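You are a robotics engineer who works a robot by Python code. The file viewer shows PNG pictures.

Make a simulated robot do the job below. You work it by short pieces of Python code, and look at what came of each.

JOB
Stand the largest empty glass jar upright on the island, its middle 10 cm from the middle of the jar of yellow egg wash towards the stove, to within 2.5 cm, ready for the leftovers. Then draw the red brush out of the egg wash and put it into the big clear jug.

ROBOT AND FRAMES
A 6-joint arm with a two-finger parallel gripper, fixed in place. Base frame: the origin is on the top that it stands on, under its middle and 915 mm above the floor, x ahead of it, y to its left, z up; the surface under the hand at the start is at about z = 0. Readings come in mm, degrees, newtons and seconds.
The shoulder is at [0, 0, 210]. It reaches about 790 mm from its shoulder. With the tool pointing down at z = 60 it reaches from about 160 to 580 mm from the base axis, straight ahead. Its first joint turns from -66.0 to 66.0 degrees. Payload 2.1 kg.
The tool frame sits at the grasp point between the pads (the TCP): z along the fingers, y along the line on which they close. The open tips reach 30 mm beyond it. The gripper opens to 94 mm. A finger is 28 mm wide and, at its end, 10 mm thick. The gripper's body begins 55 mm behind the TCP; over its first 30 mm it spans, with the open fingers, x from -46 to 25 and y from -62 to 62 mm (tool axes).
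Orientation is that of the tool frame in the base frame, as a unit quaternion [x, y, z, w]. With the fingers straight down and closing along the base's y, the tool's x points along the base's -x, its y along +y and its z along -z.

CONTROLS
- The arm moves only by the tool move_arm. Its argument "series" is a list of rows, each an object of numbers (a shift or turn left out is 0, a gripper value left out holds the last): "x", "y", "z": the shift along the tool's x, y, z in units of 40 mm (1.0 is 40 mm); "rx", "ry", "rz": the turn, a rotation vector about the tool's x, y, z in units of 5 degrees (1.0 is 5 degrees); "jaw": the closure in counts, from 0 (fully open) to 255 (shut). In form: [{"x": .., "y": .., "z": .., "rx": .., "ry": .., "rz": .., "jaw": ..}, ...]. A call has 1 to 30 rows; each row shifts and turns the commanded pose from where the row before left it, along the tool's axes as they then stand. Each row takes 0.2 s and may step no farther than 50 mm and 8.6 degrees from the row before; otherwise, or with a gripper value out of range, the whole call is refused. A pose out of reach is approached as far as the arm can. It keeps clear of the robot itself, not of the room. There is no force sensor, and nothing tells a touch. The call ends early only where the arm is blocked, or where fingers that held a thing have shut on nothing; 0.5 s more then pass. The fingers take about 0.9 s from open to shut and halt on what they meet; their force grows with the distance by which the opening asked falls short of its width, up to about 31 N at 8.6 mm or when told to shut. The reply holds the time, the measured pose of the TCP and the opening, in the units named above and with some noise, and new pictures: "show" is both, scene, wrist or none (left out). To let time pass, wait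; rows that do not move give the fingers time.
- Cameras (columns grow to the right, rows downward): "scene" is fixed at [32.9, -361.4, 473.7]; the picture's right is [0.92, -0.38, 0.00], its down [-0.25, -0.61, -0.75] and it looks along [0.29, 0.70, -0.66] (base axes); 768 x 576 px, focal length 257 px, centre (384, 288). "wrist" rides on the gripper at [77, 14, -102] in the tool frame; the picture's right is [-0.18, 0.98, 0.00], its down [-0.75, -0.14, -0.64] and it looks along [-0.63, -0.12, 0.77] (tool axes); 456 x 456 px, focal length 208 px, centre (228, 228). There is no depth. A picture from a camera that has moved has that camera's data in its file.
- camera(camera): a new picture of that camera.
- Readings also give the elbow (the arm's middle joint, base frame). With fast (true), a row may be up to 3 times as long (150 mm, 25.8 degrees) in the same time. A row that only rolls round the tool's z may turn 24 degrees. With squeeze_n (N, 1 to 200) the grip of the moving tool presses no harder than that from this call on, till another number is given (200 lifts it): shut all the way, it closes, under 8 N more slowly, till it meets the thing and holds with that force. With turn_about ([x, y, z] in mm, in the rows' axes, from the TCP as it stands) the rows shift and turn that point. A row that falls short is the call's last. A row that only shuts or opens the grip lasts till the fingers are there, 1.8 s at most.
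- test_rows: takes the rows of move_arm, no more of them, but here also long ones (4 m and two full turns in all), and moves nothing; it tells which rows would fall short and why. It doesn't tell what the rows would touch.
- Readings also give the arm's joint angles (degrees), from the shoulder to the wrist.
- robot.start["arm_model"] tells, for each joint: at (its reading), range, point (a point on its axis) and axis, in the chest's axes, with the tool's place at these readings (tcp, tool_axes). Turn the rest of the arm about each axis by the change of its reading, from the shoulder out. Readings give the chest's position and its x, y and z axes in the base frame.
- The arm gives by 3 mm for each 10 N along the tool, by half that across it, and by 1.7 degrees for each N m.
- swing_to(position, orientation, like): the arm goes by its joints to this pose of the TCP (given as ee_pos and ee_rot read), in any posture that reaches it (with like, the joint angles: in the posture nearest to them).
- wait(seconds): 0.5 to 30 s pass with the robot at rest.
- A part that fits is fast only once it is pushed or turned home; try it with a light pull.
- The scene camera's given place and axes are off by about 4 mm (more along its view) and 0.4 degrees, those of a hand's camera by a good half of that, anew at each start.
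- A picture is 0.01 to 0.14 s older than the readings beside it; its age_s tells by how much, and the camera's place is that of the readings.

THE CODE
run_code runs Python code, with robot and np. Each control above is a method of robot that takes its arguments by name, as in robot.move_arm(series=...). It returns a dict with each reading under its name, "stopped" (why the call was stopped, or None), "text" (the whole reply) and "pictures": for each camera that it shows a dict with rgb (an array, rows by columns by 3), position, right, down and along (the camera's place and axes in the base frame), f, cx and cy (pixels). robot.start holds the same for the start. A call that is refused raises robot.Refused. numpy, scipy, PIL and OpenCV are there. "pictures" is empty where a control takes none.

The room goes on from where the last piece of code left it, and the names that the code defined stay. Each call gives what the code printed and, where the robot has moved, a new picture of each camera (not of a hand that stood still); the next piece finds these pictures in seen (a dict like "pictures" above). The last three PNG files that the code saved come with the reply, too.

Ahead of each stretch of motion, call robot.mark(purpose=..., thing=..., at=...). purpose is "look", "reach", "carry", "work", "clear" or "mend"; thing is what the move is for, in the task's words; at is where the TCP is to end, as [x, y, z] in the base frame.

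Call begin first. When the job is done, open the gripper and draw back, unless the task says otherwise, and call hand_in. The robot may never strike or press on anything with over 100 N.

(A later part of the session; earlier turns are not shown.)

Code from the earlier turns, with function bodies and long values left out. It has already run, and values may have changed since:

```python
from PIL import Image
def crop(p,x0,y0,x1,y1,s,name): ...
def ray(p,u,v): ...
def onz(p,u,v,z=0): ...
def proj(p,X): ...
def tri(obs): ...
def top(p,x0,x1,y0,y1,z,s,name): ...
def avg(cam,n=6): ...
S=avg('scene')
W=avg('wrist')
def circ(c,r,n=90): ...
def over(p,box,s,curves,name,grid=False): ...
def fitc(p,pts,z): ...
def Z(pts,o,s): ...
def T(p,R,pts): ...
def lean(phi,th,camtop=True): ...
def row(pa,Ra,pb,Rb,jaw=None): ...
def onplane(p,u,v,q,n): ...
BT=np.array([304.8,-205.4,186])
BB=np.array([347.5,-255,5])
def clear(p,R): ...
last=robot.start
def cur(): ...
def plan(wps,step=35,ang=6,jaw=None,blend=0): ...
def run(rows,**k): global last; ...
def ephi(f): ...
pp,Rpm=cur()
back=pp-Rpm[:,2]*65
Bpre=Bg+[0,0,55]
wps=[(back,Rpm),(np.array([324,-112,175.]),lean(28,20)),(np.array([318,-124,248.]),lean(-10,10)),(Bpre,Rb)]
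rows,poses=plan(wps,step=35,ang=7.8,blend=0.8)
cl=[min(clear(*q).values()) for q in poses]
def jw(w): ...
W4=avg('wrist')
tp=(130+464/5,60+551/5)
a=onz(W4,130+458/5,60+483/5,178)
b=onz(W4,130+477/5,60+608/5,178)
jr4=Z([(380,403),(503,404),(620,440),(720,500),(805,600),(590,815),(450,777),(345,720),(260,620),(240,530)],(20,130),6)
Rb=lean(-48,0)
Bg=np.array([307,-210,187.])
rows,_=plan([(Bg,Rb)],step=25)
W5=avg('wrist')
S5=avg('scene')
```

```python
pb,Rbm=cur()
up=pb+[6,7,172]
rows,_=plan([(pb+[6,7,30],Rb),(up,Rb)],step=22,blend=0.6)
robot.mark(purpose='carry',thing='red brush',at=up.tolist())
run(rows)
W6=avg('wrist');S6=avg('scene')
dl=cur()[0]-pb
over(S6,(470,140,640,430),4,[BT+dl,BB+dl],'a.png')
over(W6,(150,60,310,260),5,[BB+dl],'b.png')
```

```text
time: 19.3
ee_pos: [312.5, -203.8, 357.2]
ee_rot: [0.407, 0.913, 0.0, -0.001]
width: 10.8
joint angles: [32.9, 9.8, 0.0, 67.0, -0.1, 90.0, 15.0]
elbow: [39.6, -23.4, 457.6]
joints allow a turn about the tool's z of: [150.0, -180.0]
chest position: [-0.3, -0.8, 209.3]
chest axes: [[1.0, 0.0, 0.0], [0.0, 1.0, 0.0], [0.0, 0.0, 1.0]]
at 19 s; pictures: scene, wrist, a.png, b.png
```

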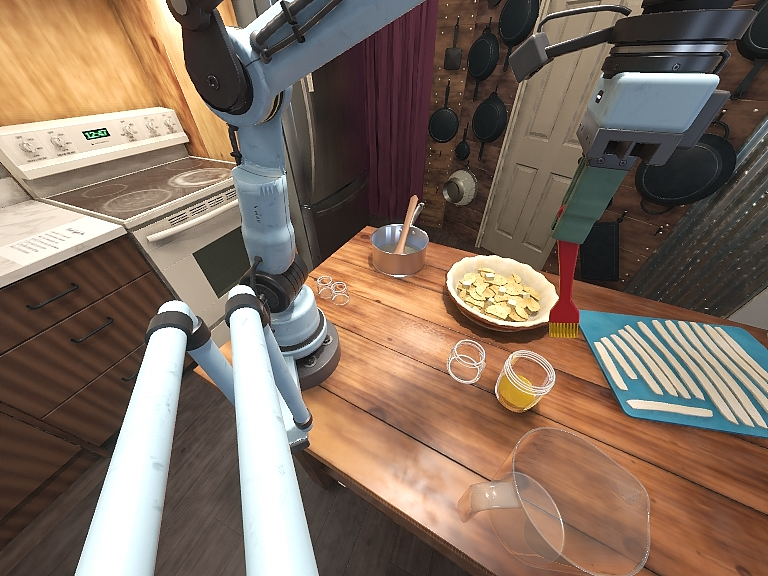

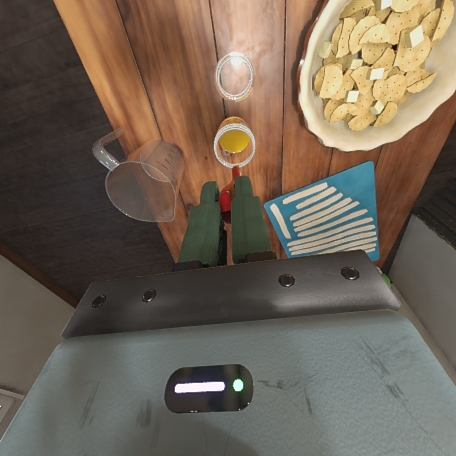

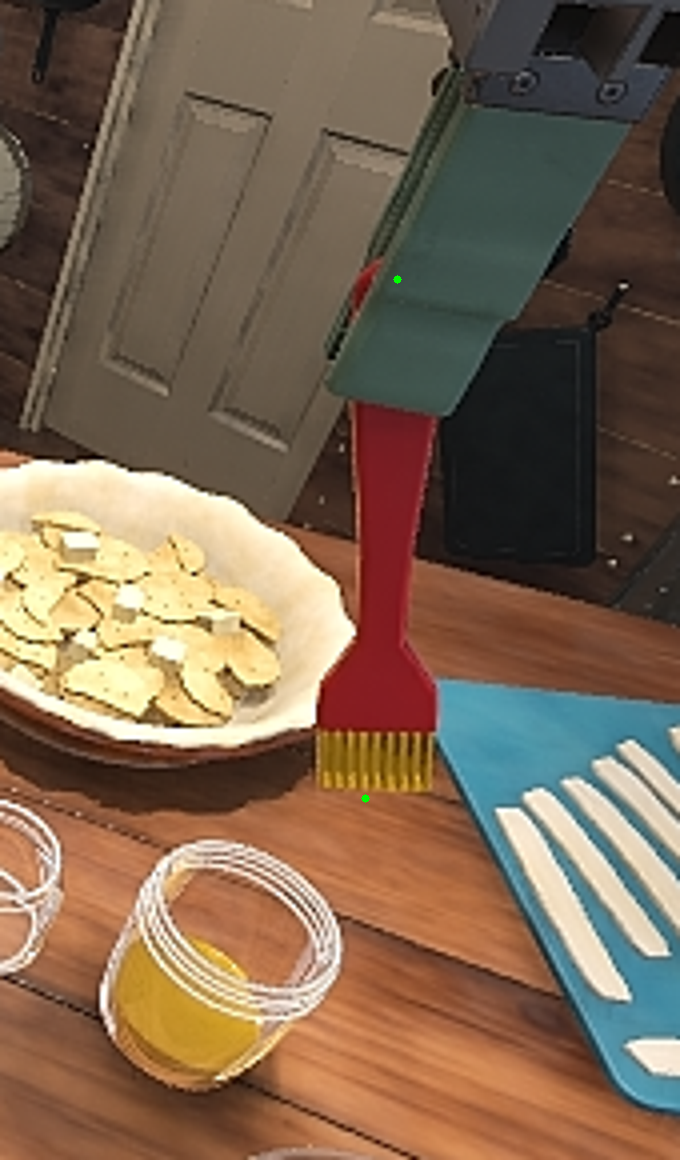

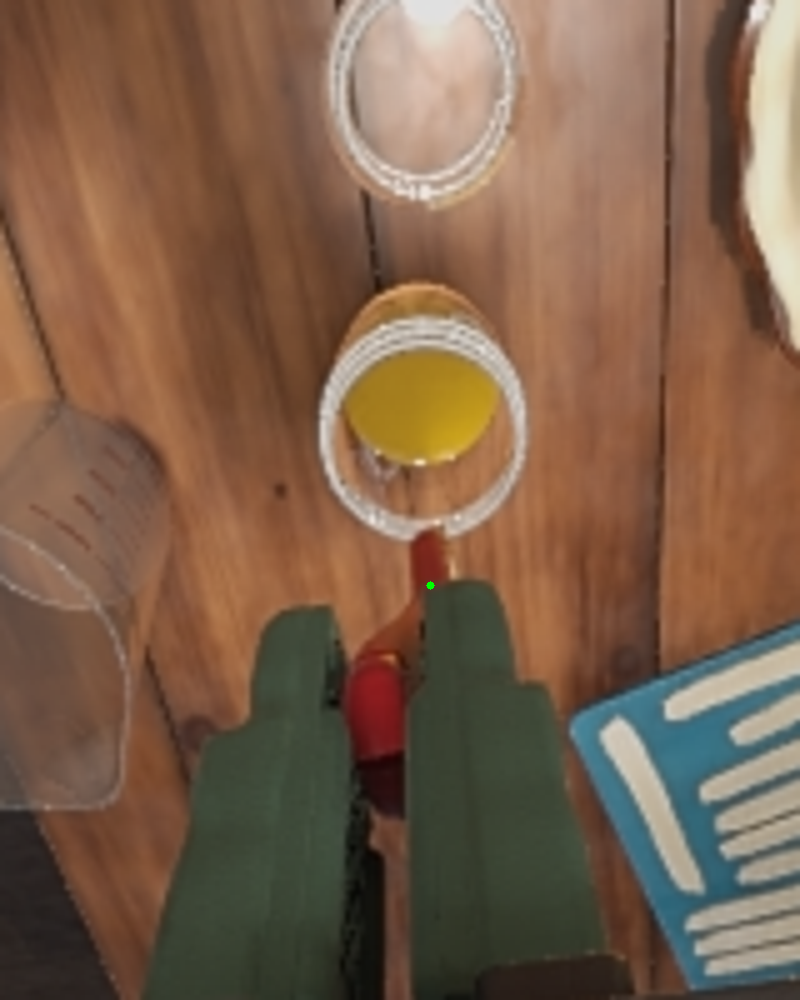

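```python
pc,Rc=cur()
for u,v in Z([(319,788),(432,790),(317,730),(437,732),(330,392),(450,415)],(470,140),4):
    print(Rc.T@(onplane(S6,u,v,pc,Rc[:,1])-pc), Rc.T@(onplane(S6,u,v,pc-15*Rc[:,1],Rc[:,1])-pc))
JG=np.array([239,-376.,0])
Rj=lean(-52,0);Pj=JG-44*ephi(-52);Pj[2]=185
print(Pj)
rows,poses=plan([(np.array([*(Pj[:2]-8*ephi(-52)[:2]),357]),Rj),(Pj+[0,0,80],Rj),(Pj,Rj)],step=25,blend=0.9)
for q in poses: print(q[0],np.linalg.norm((T(*q,[[-80,0,172],[-45,0,183]])-JG)[:,:2],axis=1))
print(robot.test_rows(series=rows)['text'])
over(W6,(85,115,200,235),8,[circ([239,-376,3],47,40),circ([239,-376,144],59,60)],'a.png')
```

```text
[-46.2   0.  181. ] [-40.6 -15.  166.8]
[-75.2  -0.  166.1] [-68.3 -15.  152.6]
[-35.5   0.  154.8] [-30.4 -15.  141.8]
[-65.7   0.  140.9] [-59.2 -15.  128.6]
[ 8.  -0.  32.5] [ 10.9 -15.   25.4]
[-21.4  -0.   32.2] [-17.  -15.   25.1]
[ 211.9 -341.3  185. ]
[ 306.6 -211.2  357.2] [160.  163.4]
[ 294.7 -225.9  357.2] [140.8 144.2]
[ 279.9 -244.4  357.1] [117.  120.1]
[ 265.1 -262.8  357.1] [93.4 96.1]
[ 250.2 -281.2  357.1] [70.4 72.1]
[ 235.4 -299.7  357.1] [48.8 48.2]
[ 220.6 -318.1  356.9] [31.7 24.7]
[ 210.7 -331.3  349.7] [27.9  9.3]
[ 208.4 -336.8  331.5] [30.2  4.8]
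[ 209.6 -338.4  307.9] [32.3  2.7]
[ 210.9 -340.   284.3] [34.3  0.7]
[ 211.7 -341.   260.7] [35.6  0.6]
[ 211.9 -341.3  237.1] [36.  1.]
[ 211.9 -341.3  213.4] [36.  1.]
[ 211.9 -341.3  194.5] [36.  1.]
[ 211.9 -341.3  185. ] [36.  1.]
every row is in reach
at 19 s; pictures: scene, wrist, a.png
```

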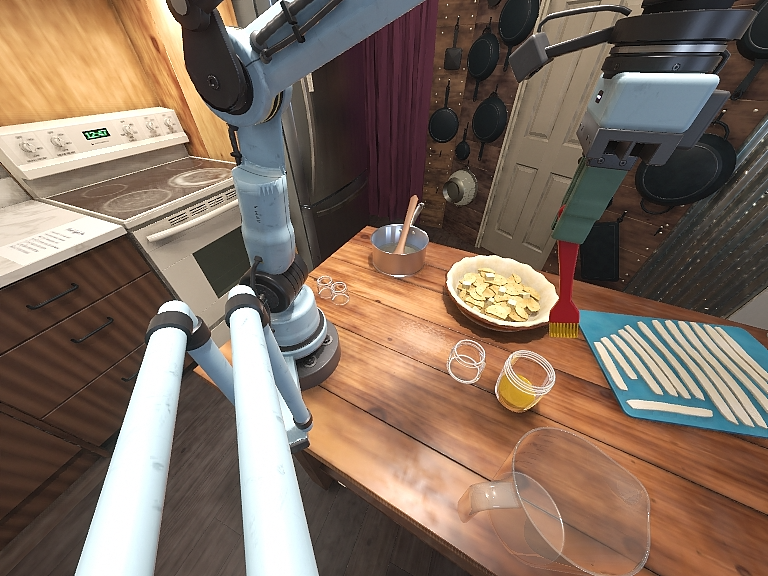

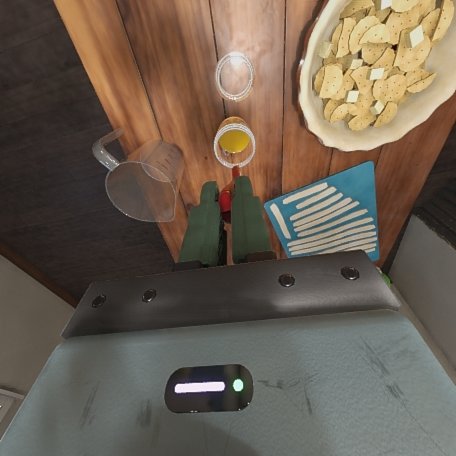

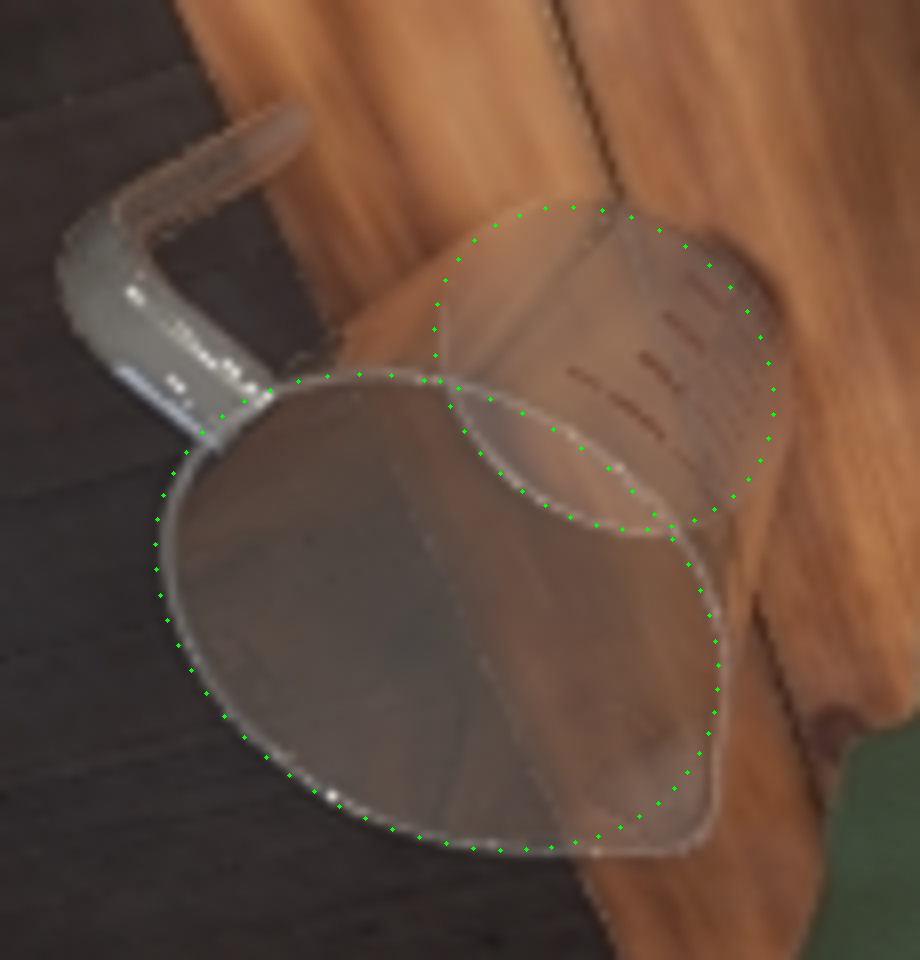

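```python
Pj[2]=186
rows,poses=plan([(np.array([*(Pj[:2]-8*ephi(-52)[:2]),357]),Rj),(Pj+[0,0,80],Rj),(Pj,Rj)],step=25,blend=0.9)
l=rows[-1];rows=rows[:-1]+[{k:v*0.7 for k,v in l.items()},{k:v*0.3 for k,v in l.items()}]
robot.mark(purpose='carry',thing='red brush',at=Pj.tolist())
run(rows)
W7=avg('wrist');S7=avg('scene')
over(S7,(440,380,680,576),4,[*T(*cur(),[[-46,0,181],[-75,0,166]])],'a.png')
over(W7,(130,80,330,290),4,[circ([239,-376,3],47,40),circ([239,-376,144],59,60)],'b.png')
```

```text
time: 23.0
ee_pos: [212.4, -342.3, 187.6]
ee_rot: [0.438, 0.899, -0.002, 0.002]
width: 10.8
joint angles: [58.1, 14.4, 0.0, 105.9, -0.1, 89.7, -6.2]
elbow: [32.0, -54.8, 451.4]
joints allow a turn about the tool's z of: [170.0, -160.0]
chest position: [-0.3, -0.8, 209.3]
chest axes: [[1.0, 0.0, 0.0], [0.0, 1.0, 0.0], [0.0, 0.0, 1.0]]
at 23 s; pictures: scene, wrist, a.png, b.png
```

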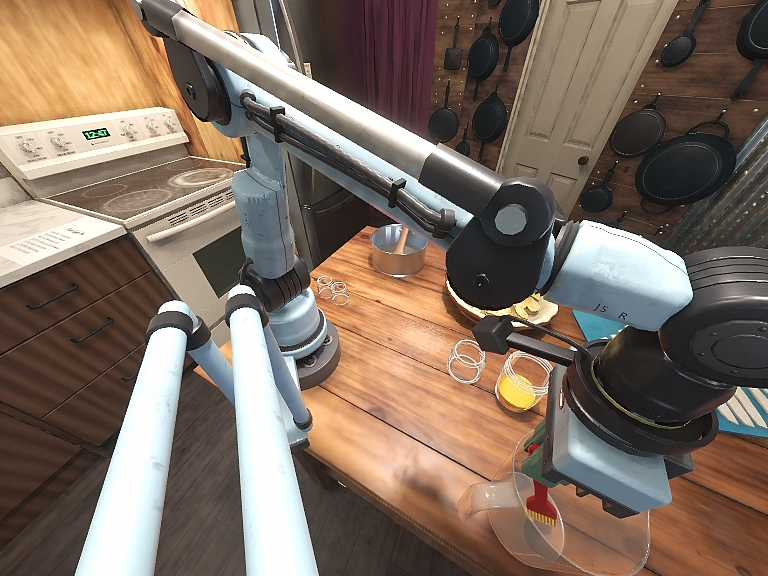

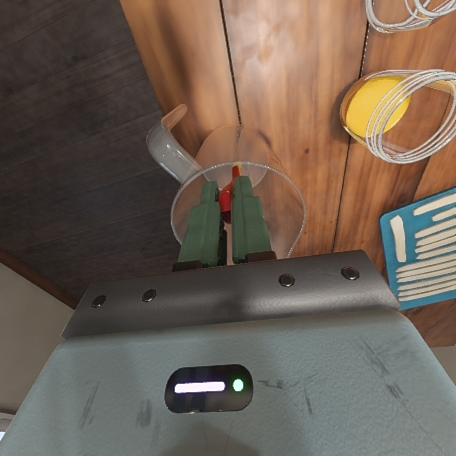

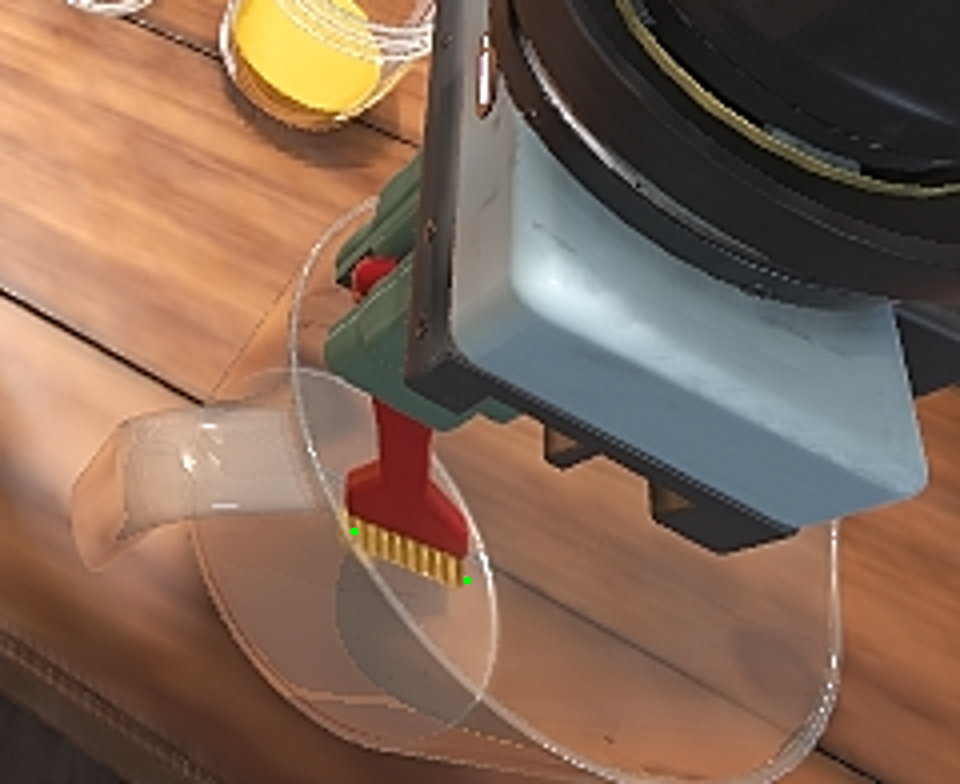

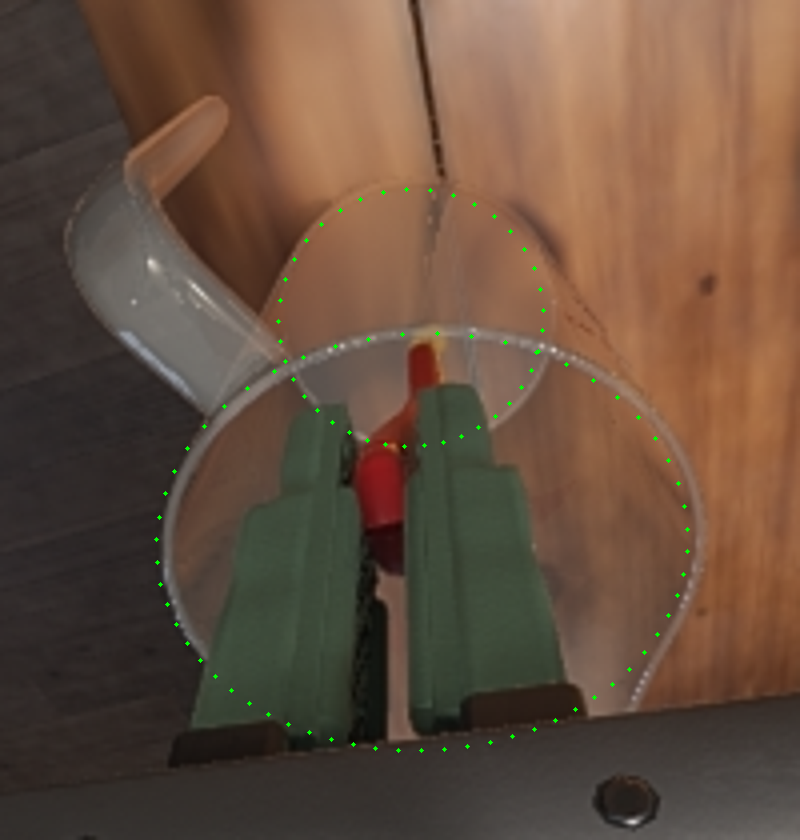

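```python
pc,Rc=cur();end=pc+[0,0,100]
robot.mark(purpose='clear',thing='red brush',at=end.tolist())
rows,_=plan([(end,Rc)],step=30,jaw=0)
run([{'jaw':jw(40)}]+rows)
W8=avg('wrist');S8=avg('scene')
over(S8,(430,320,680,576),4,[],'a.png')
over(W8,(130,0,456,260),3,[circ([239,-376,144],59,60),circ([294.8,-157,56],27,40),circ([347.3,-240.3,92],33.5,40)],'b.png')
Image.fromarray(np.clip(np.abs(S8['rgb'].astype(int)-S['rgb'])*3,0,255).astype(np.uint8)).save('c.png')
```

```text
time: 25.4
ee_pos: [212.6, -340.3, 288.2]
ee_rot: [0.438, 0.899, -0.002, 0.001]
width: 94.0
joint angles: [57.9, 12.1, 0.0, 83.3, -0.1, 89.7, -6.1]
elbow: [28.6, -41.6, 452.2]
joints allow a turn about the tool's z of: [170.0, -160.0]
chest position: [-0.3, -0.8, 209.3]
chest axes: [[1.0, 0.0, 0.0], [0.0, 1.0, 0.0], [0.0, 0.0, 1.0]]
at 25 s; pictures: scene, wrist, a.png, b.png, c.png
```

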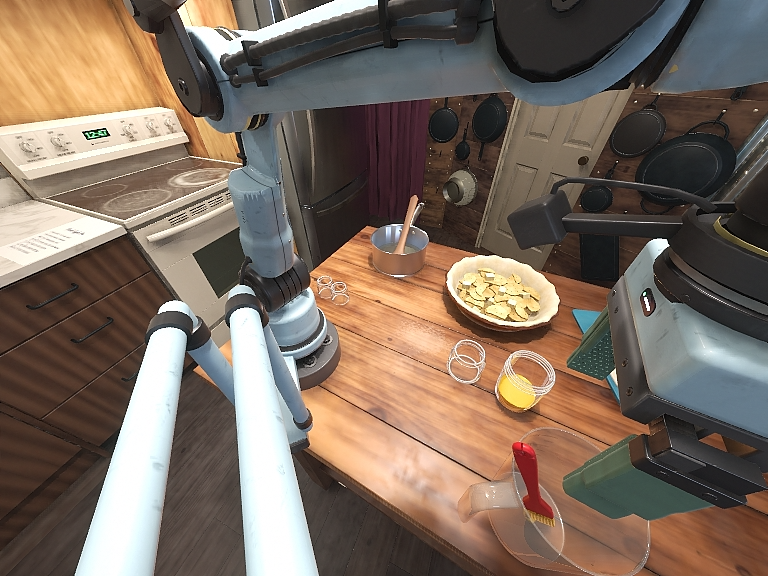

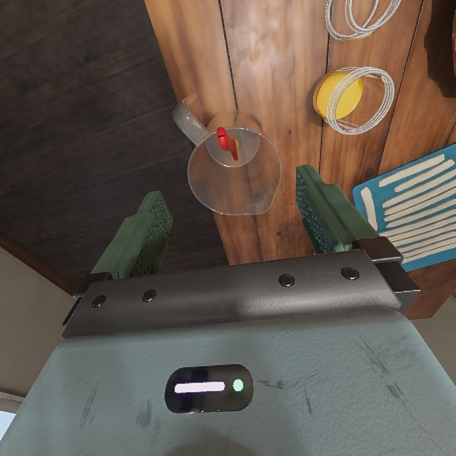

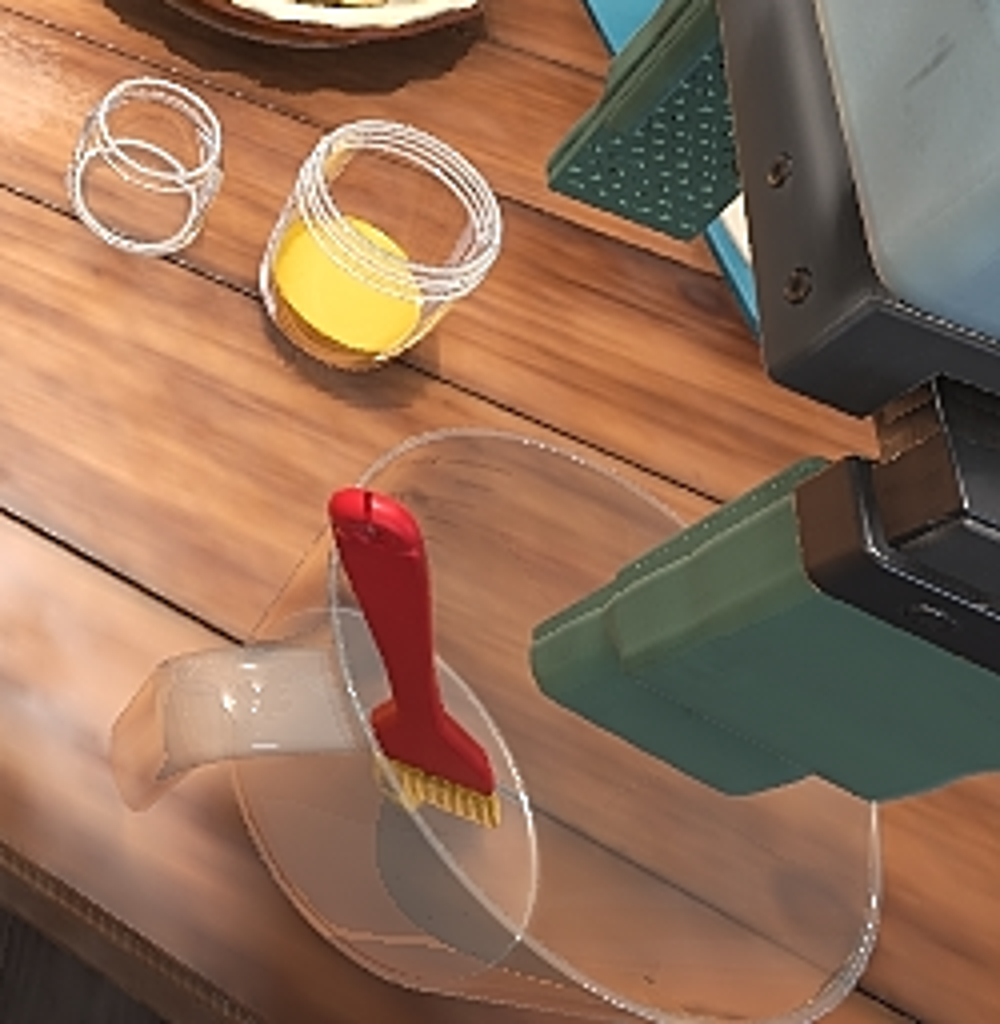

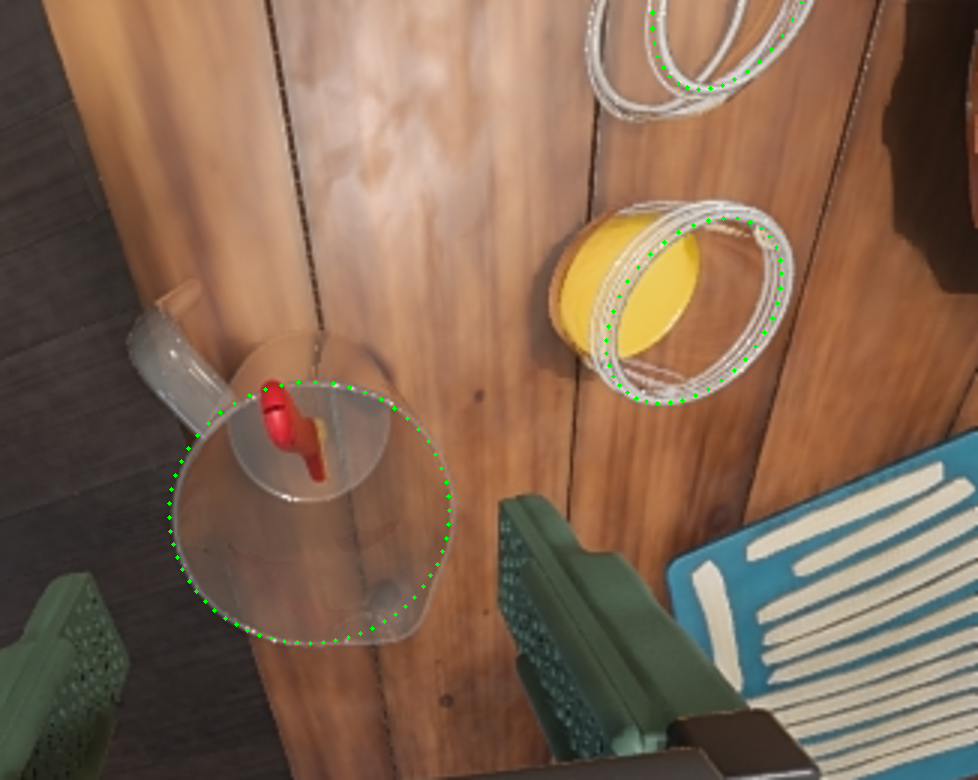

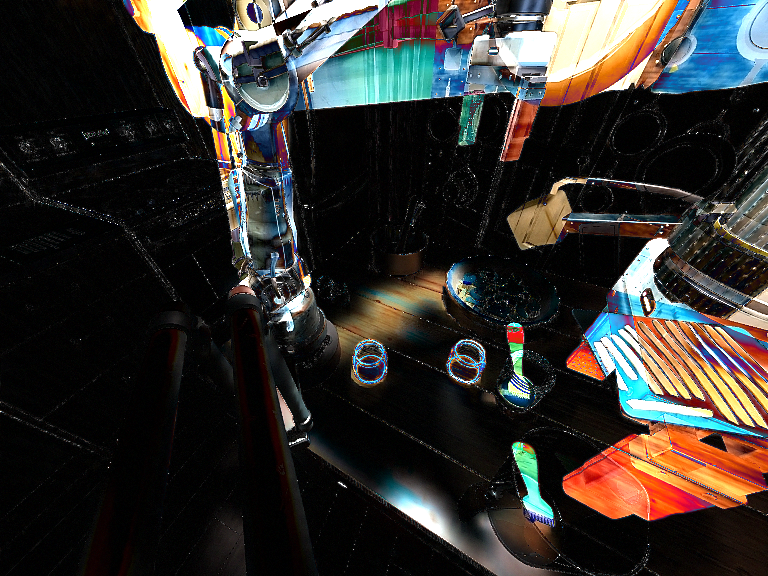

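Request:
hand_in()

```text
Handed in.
```

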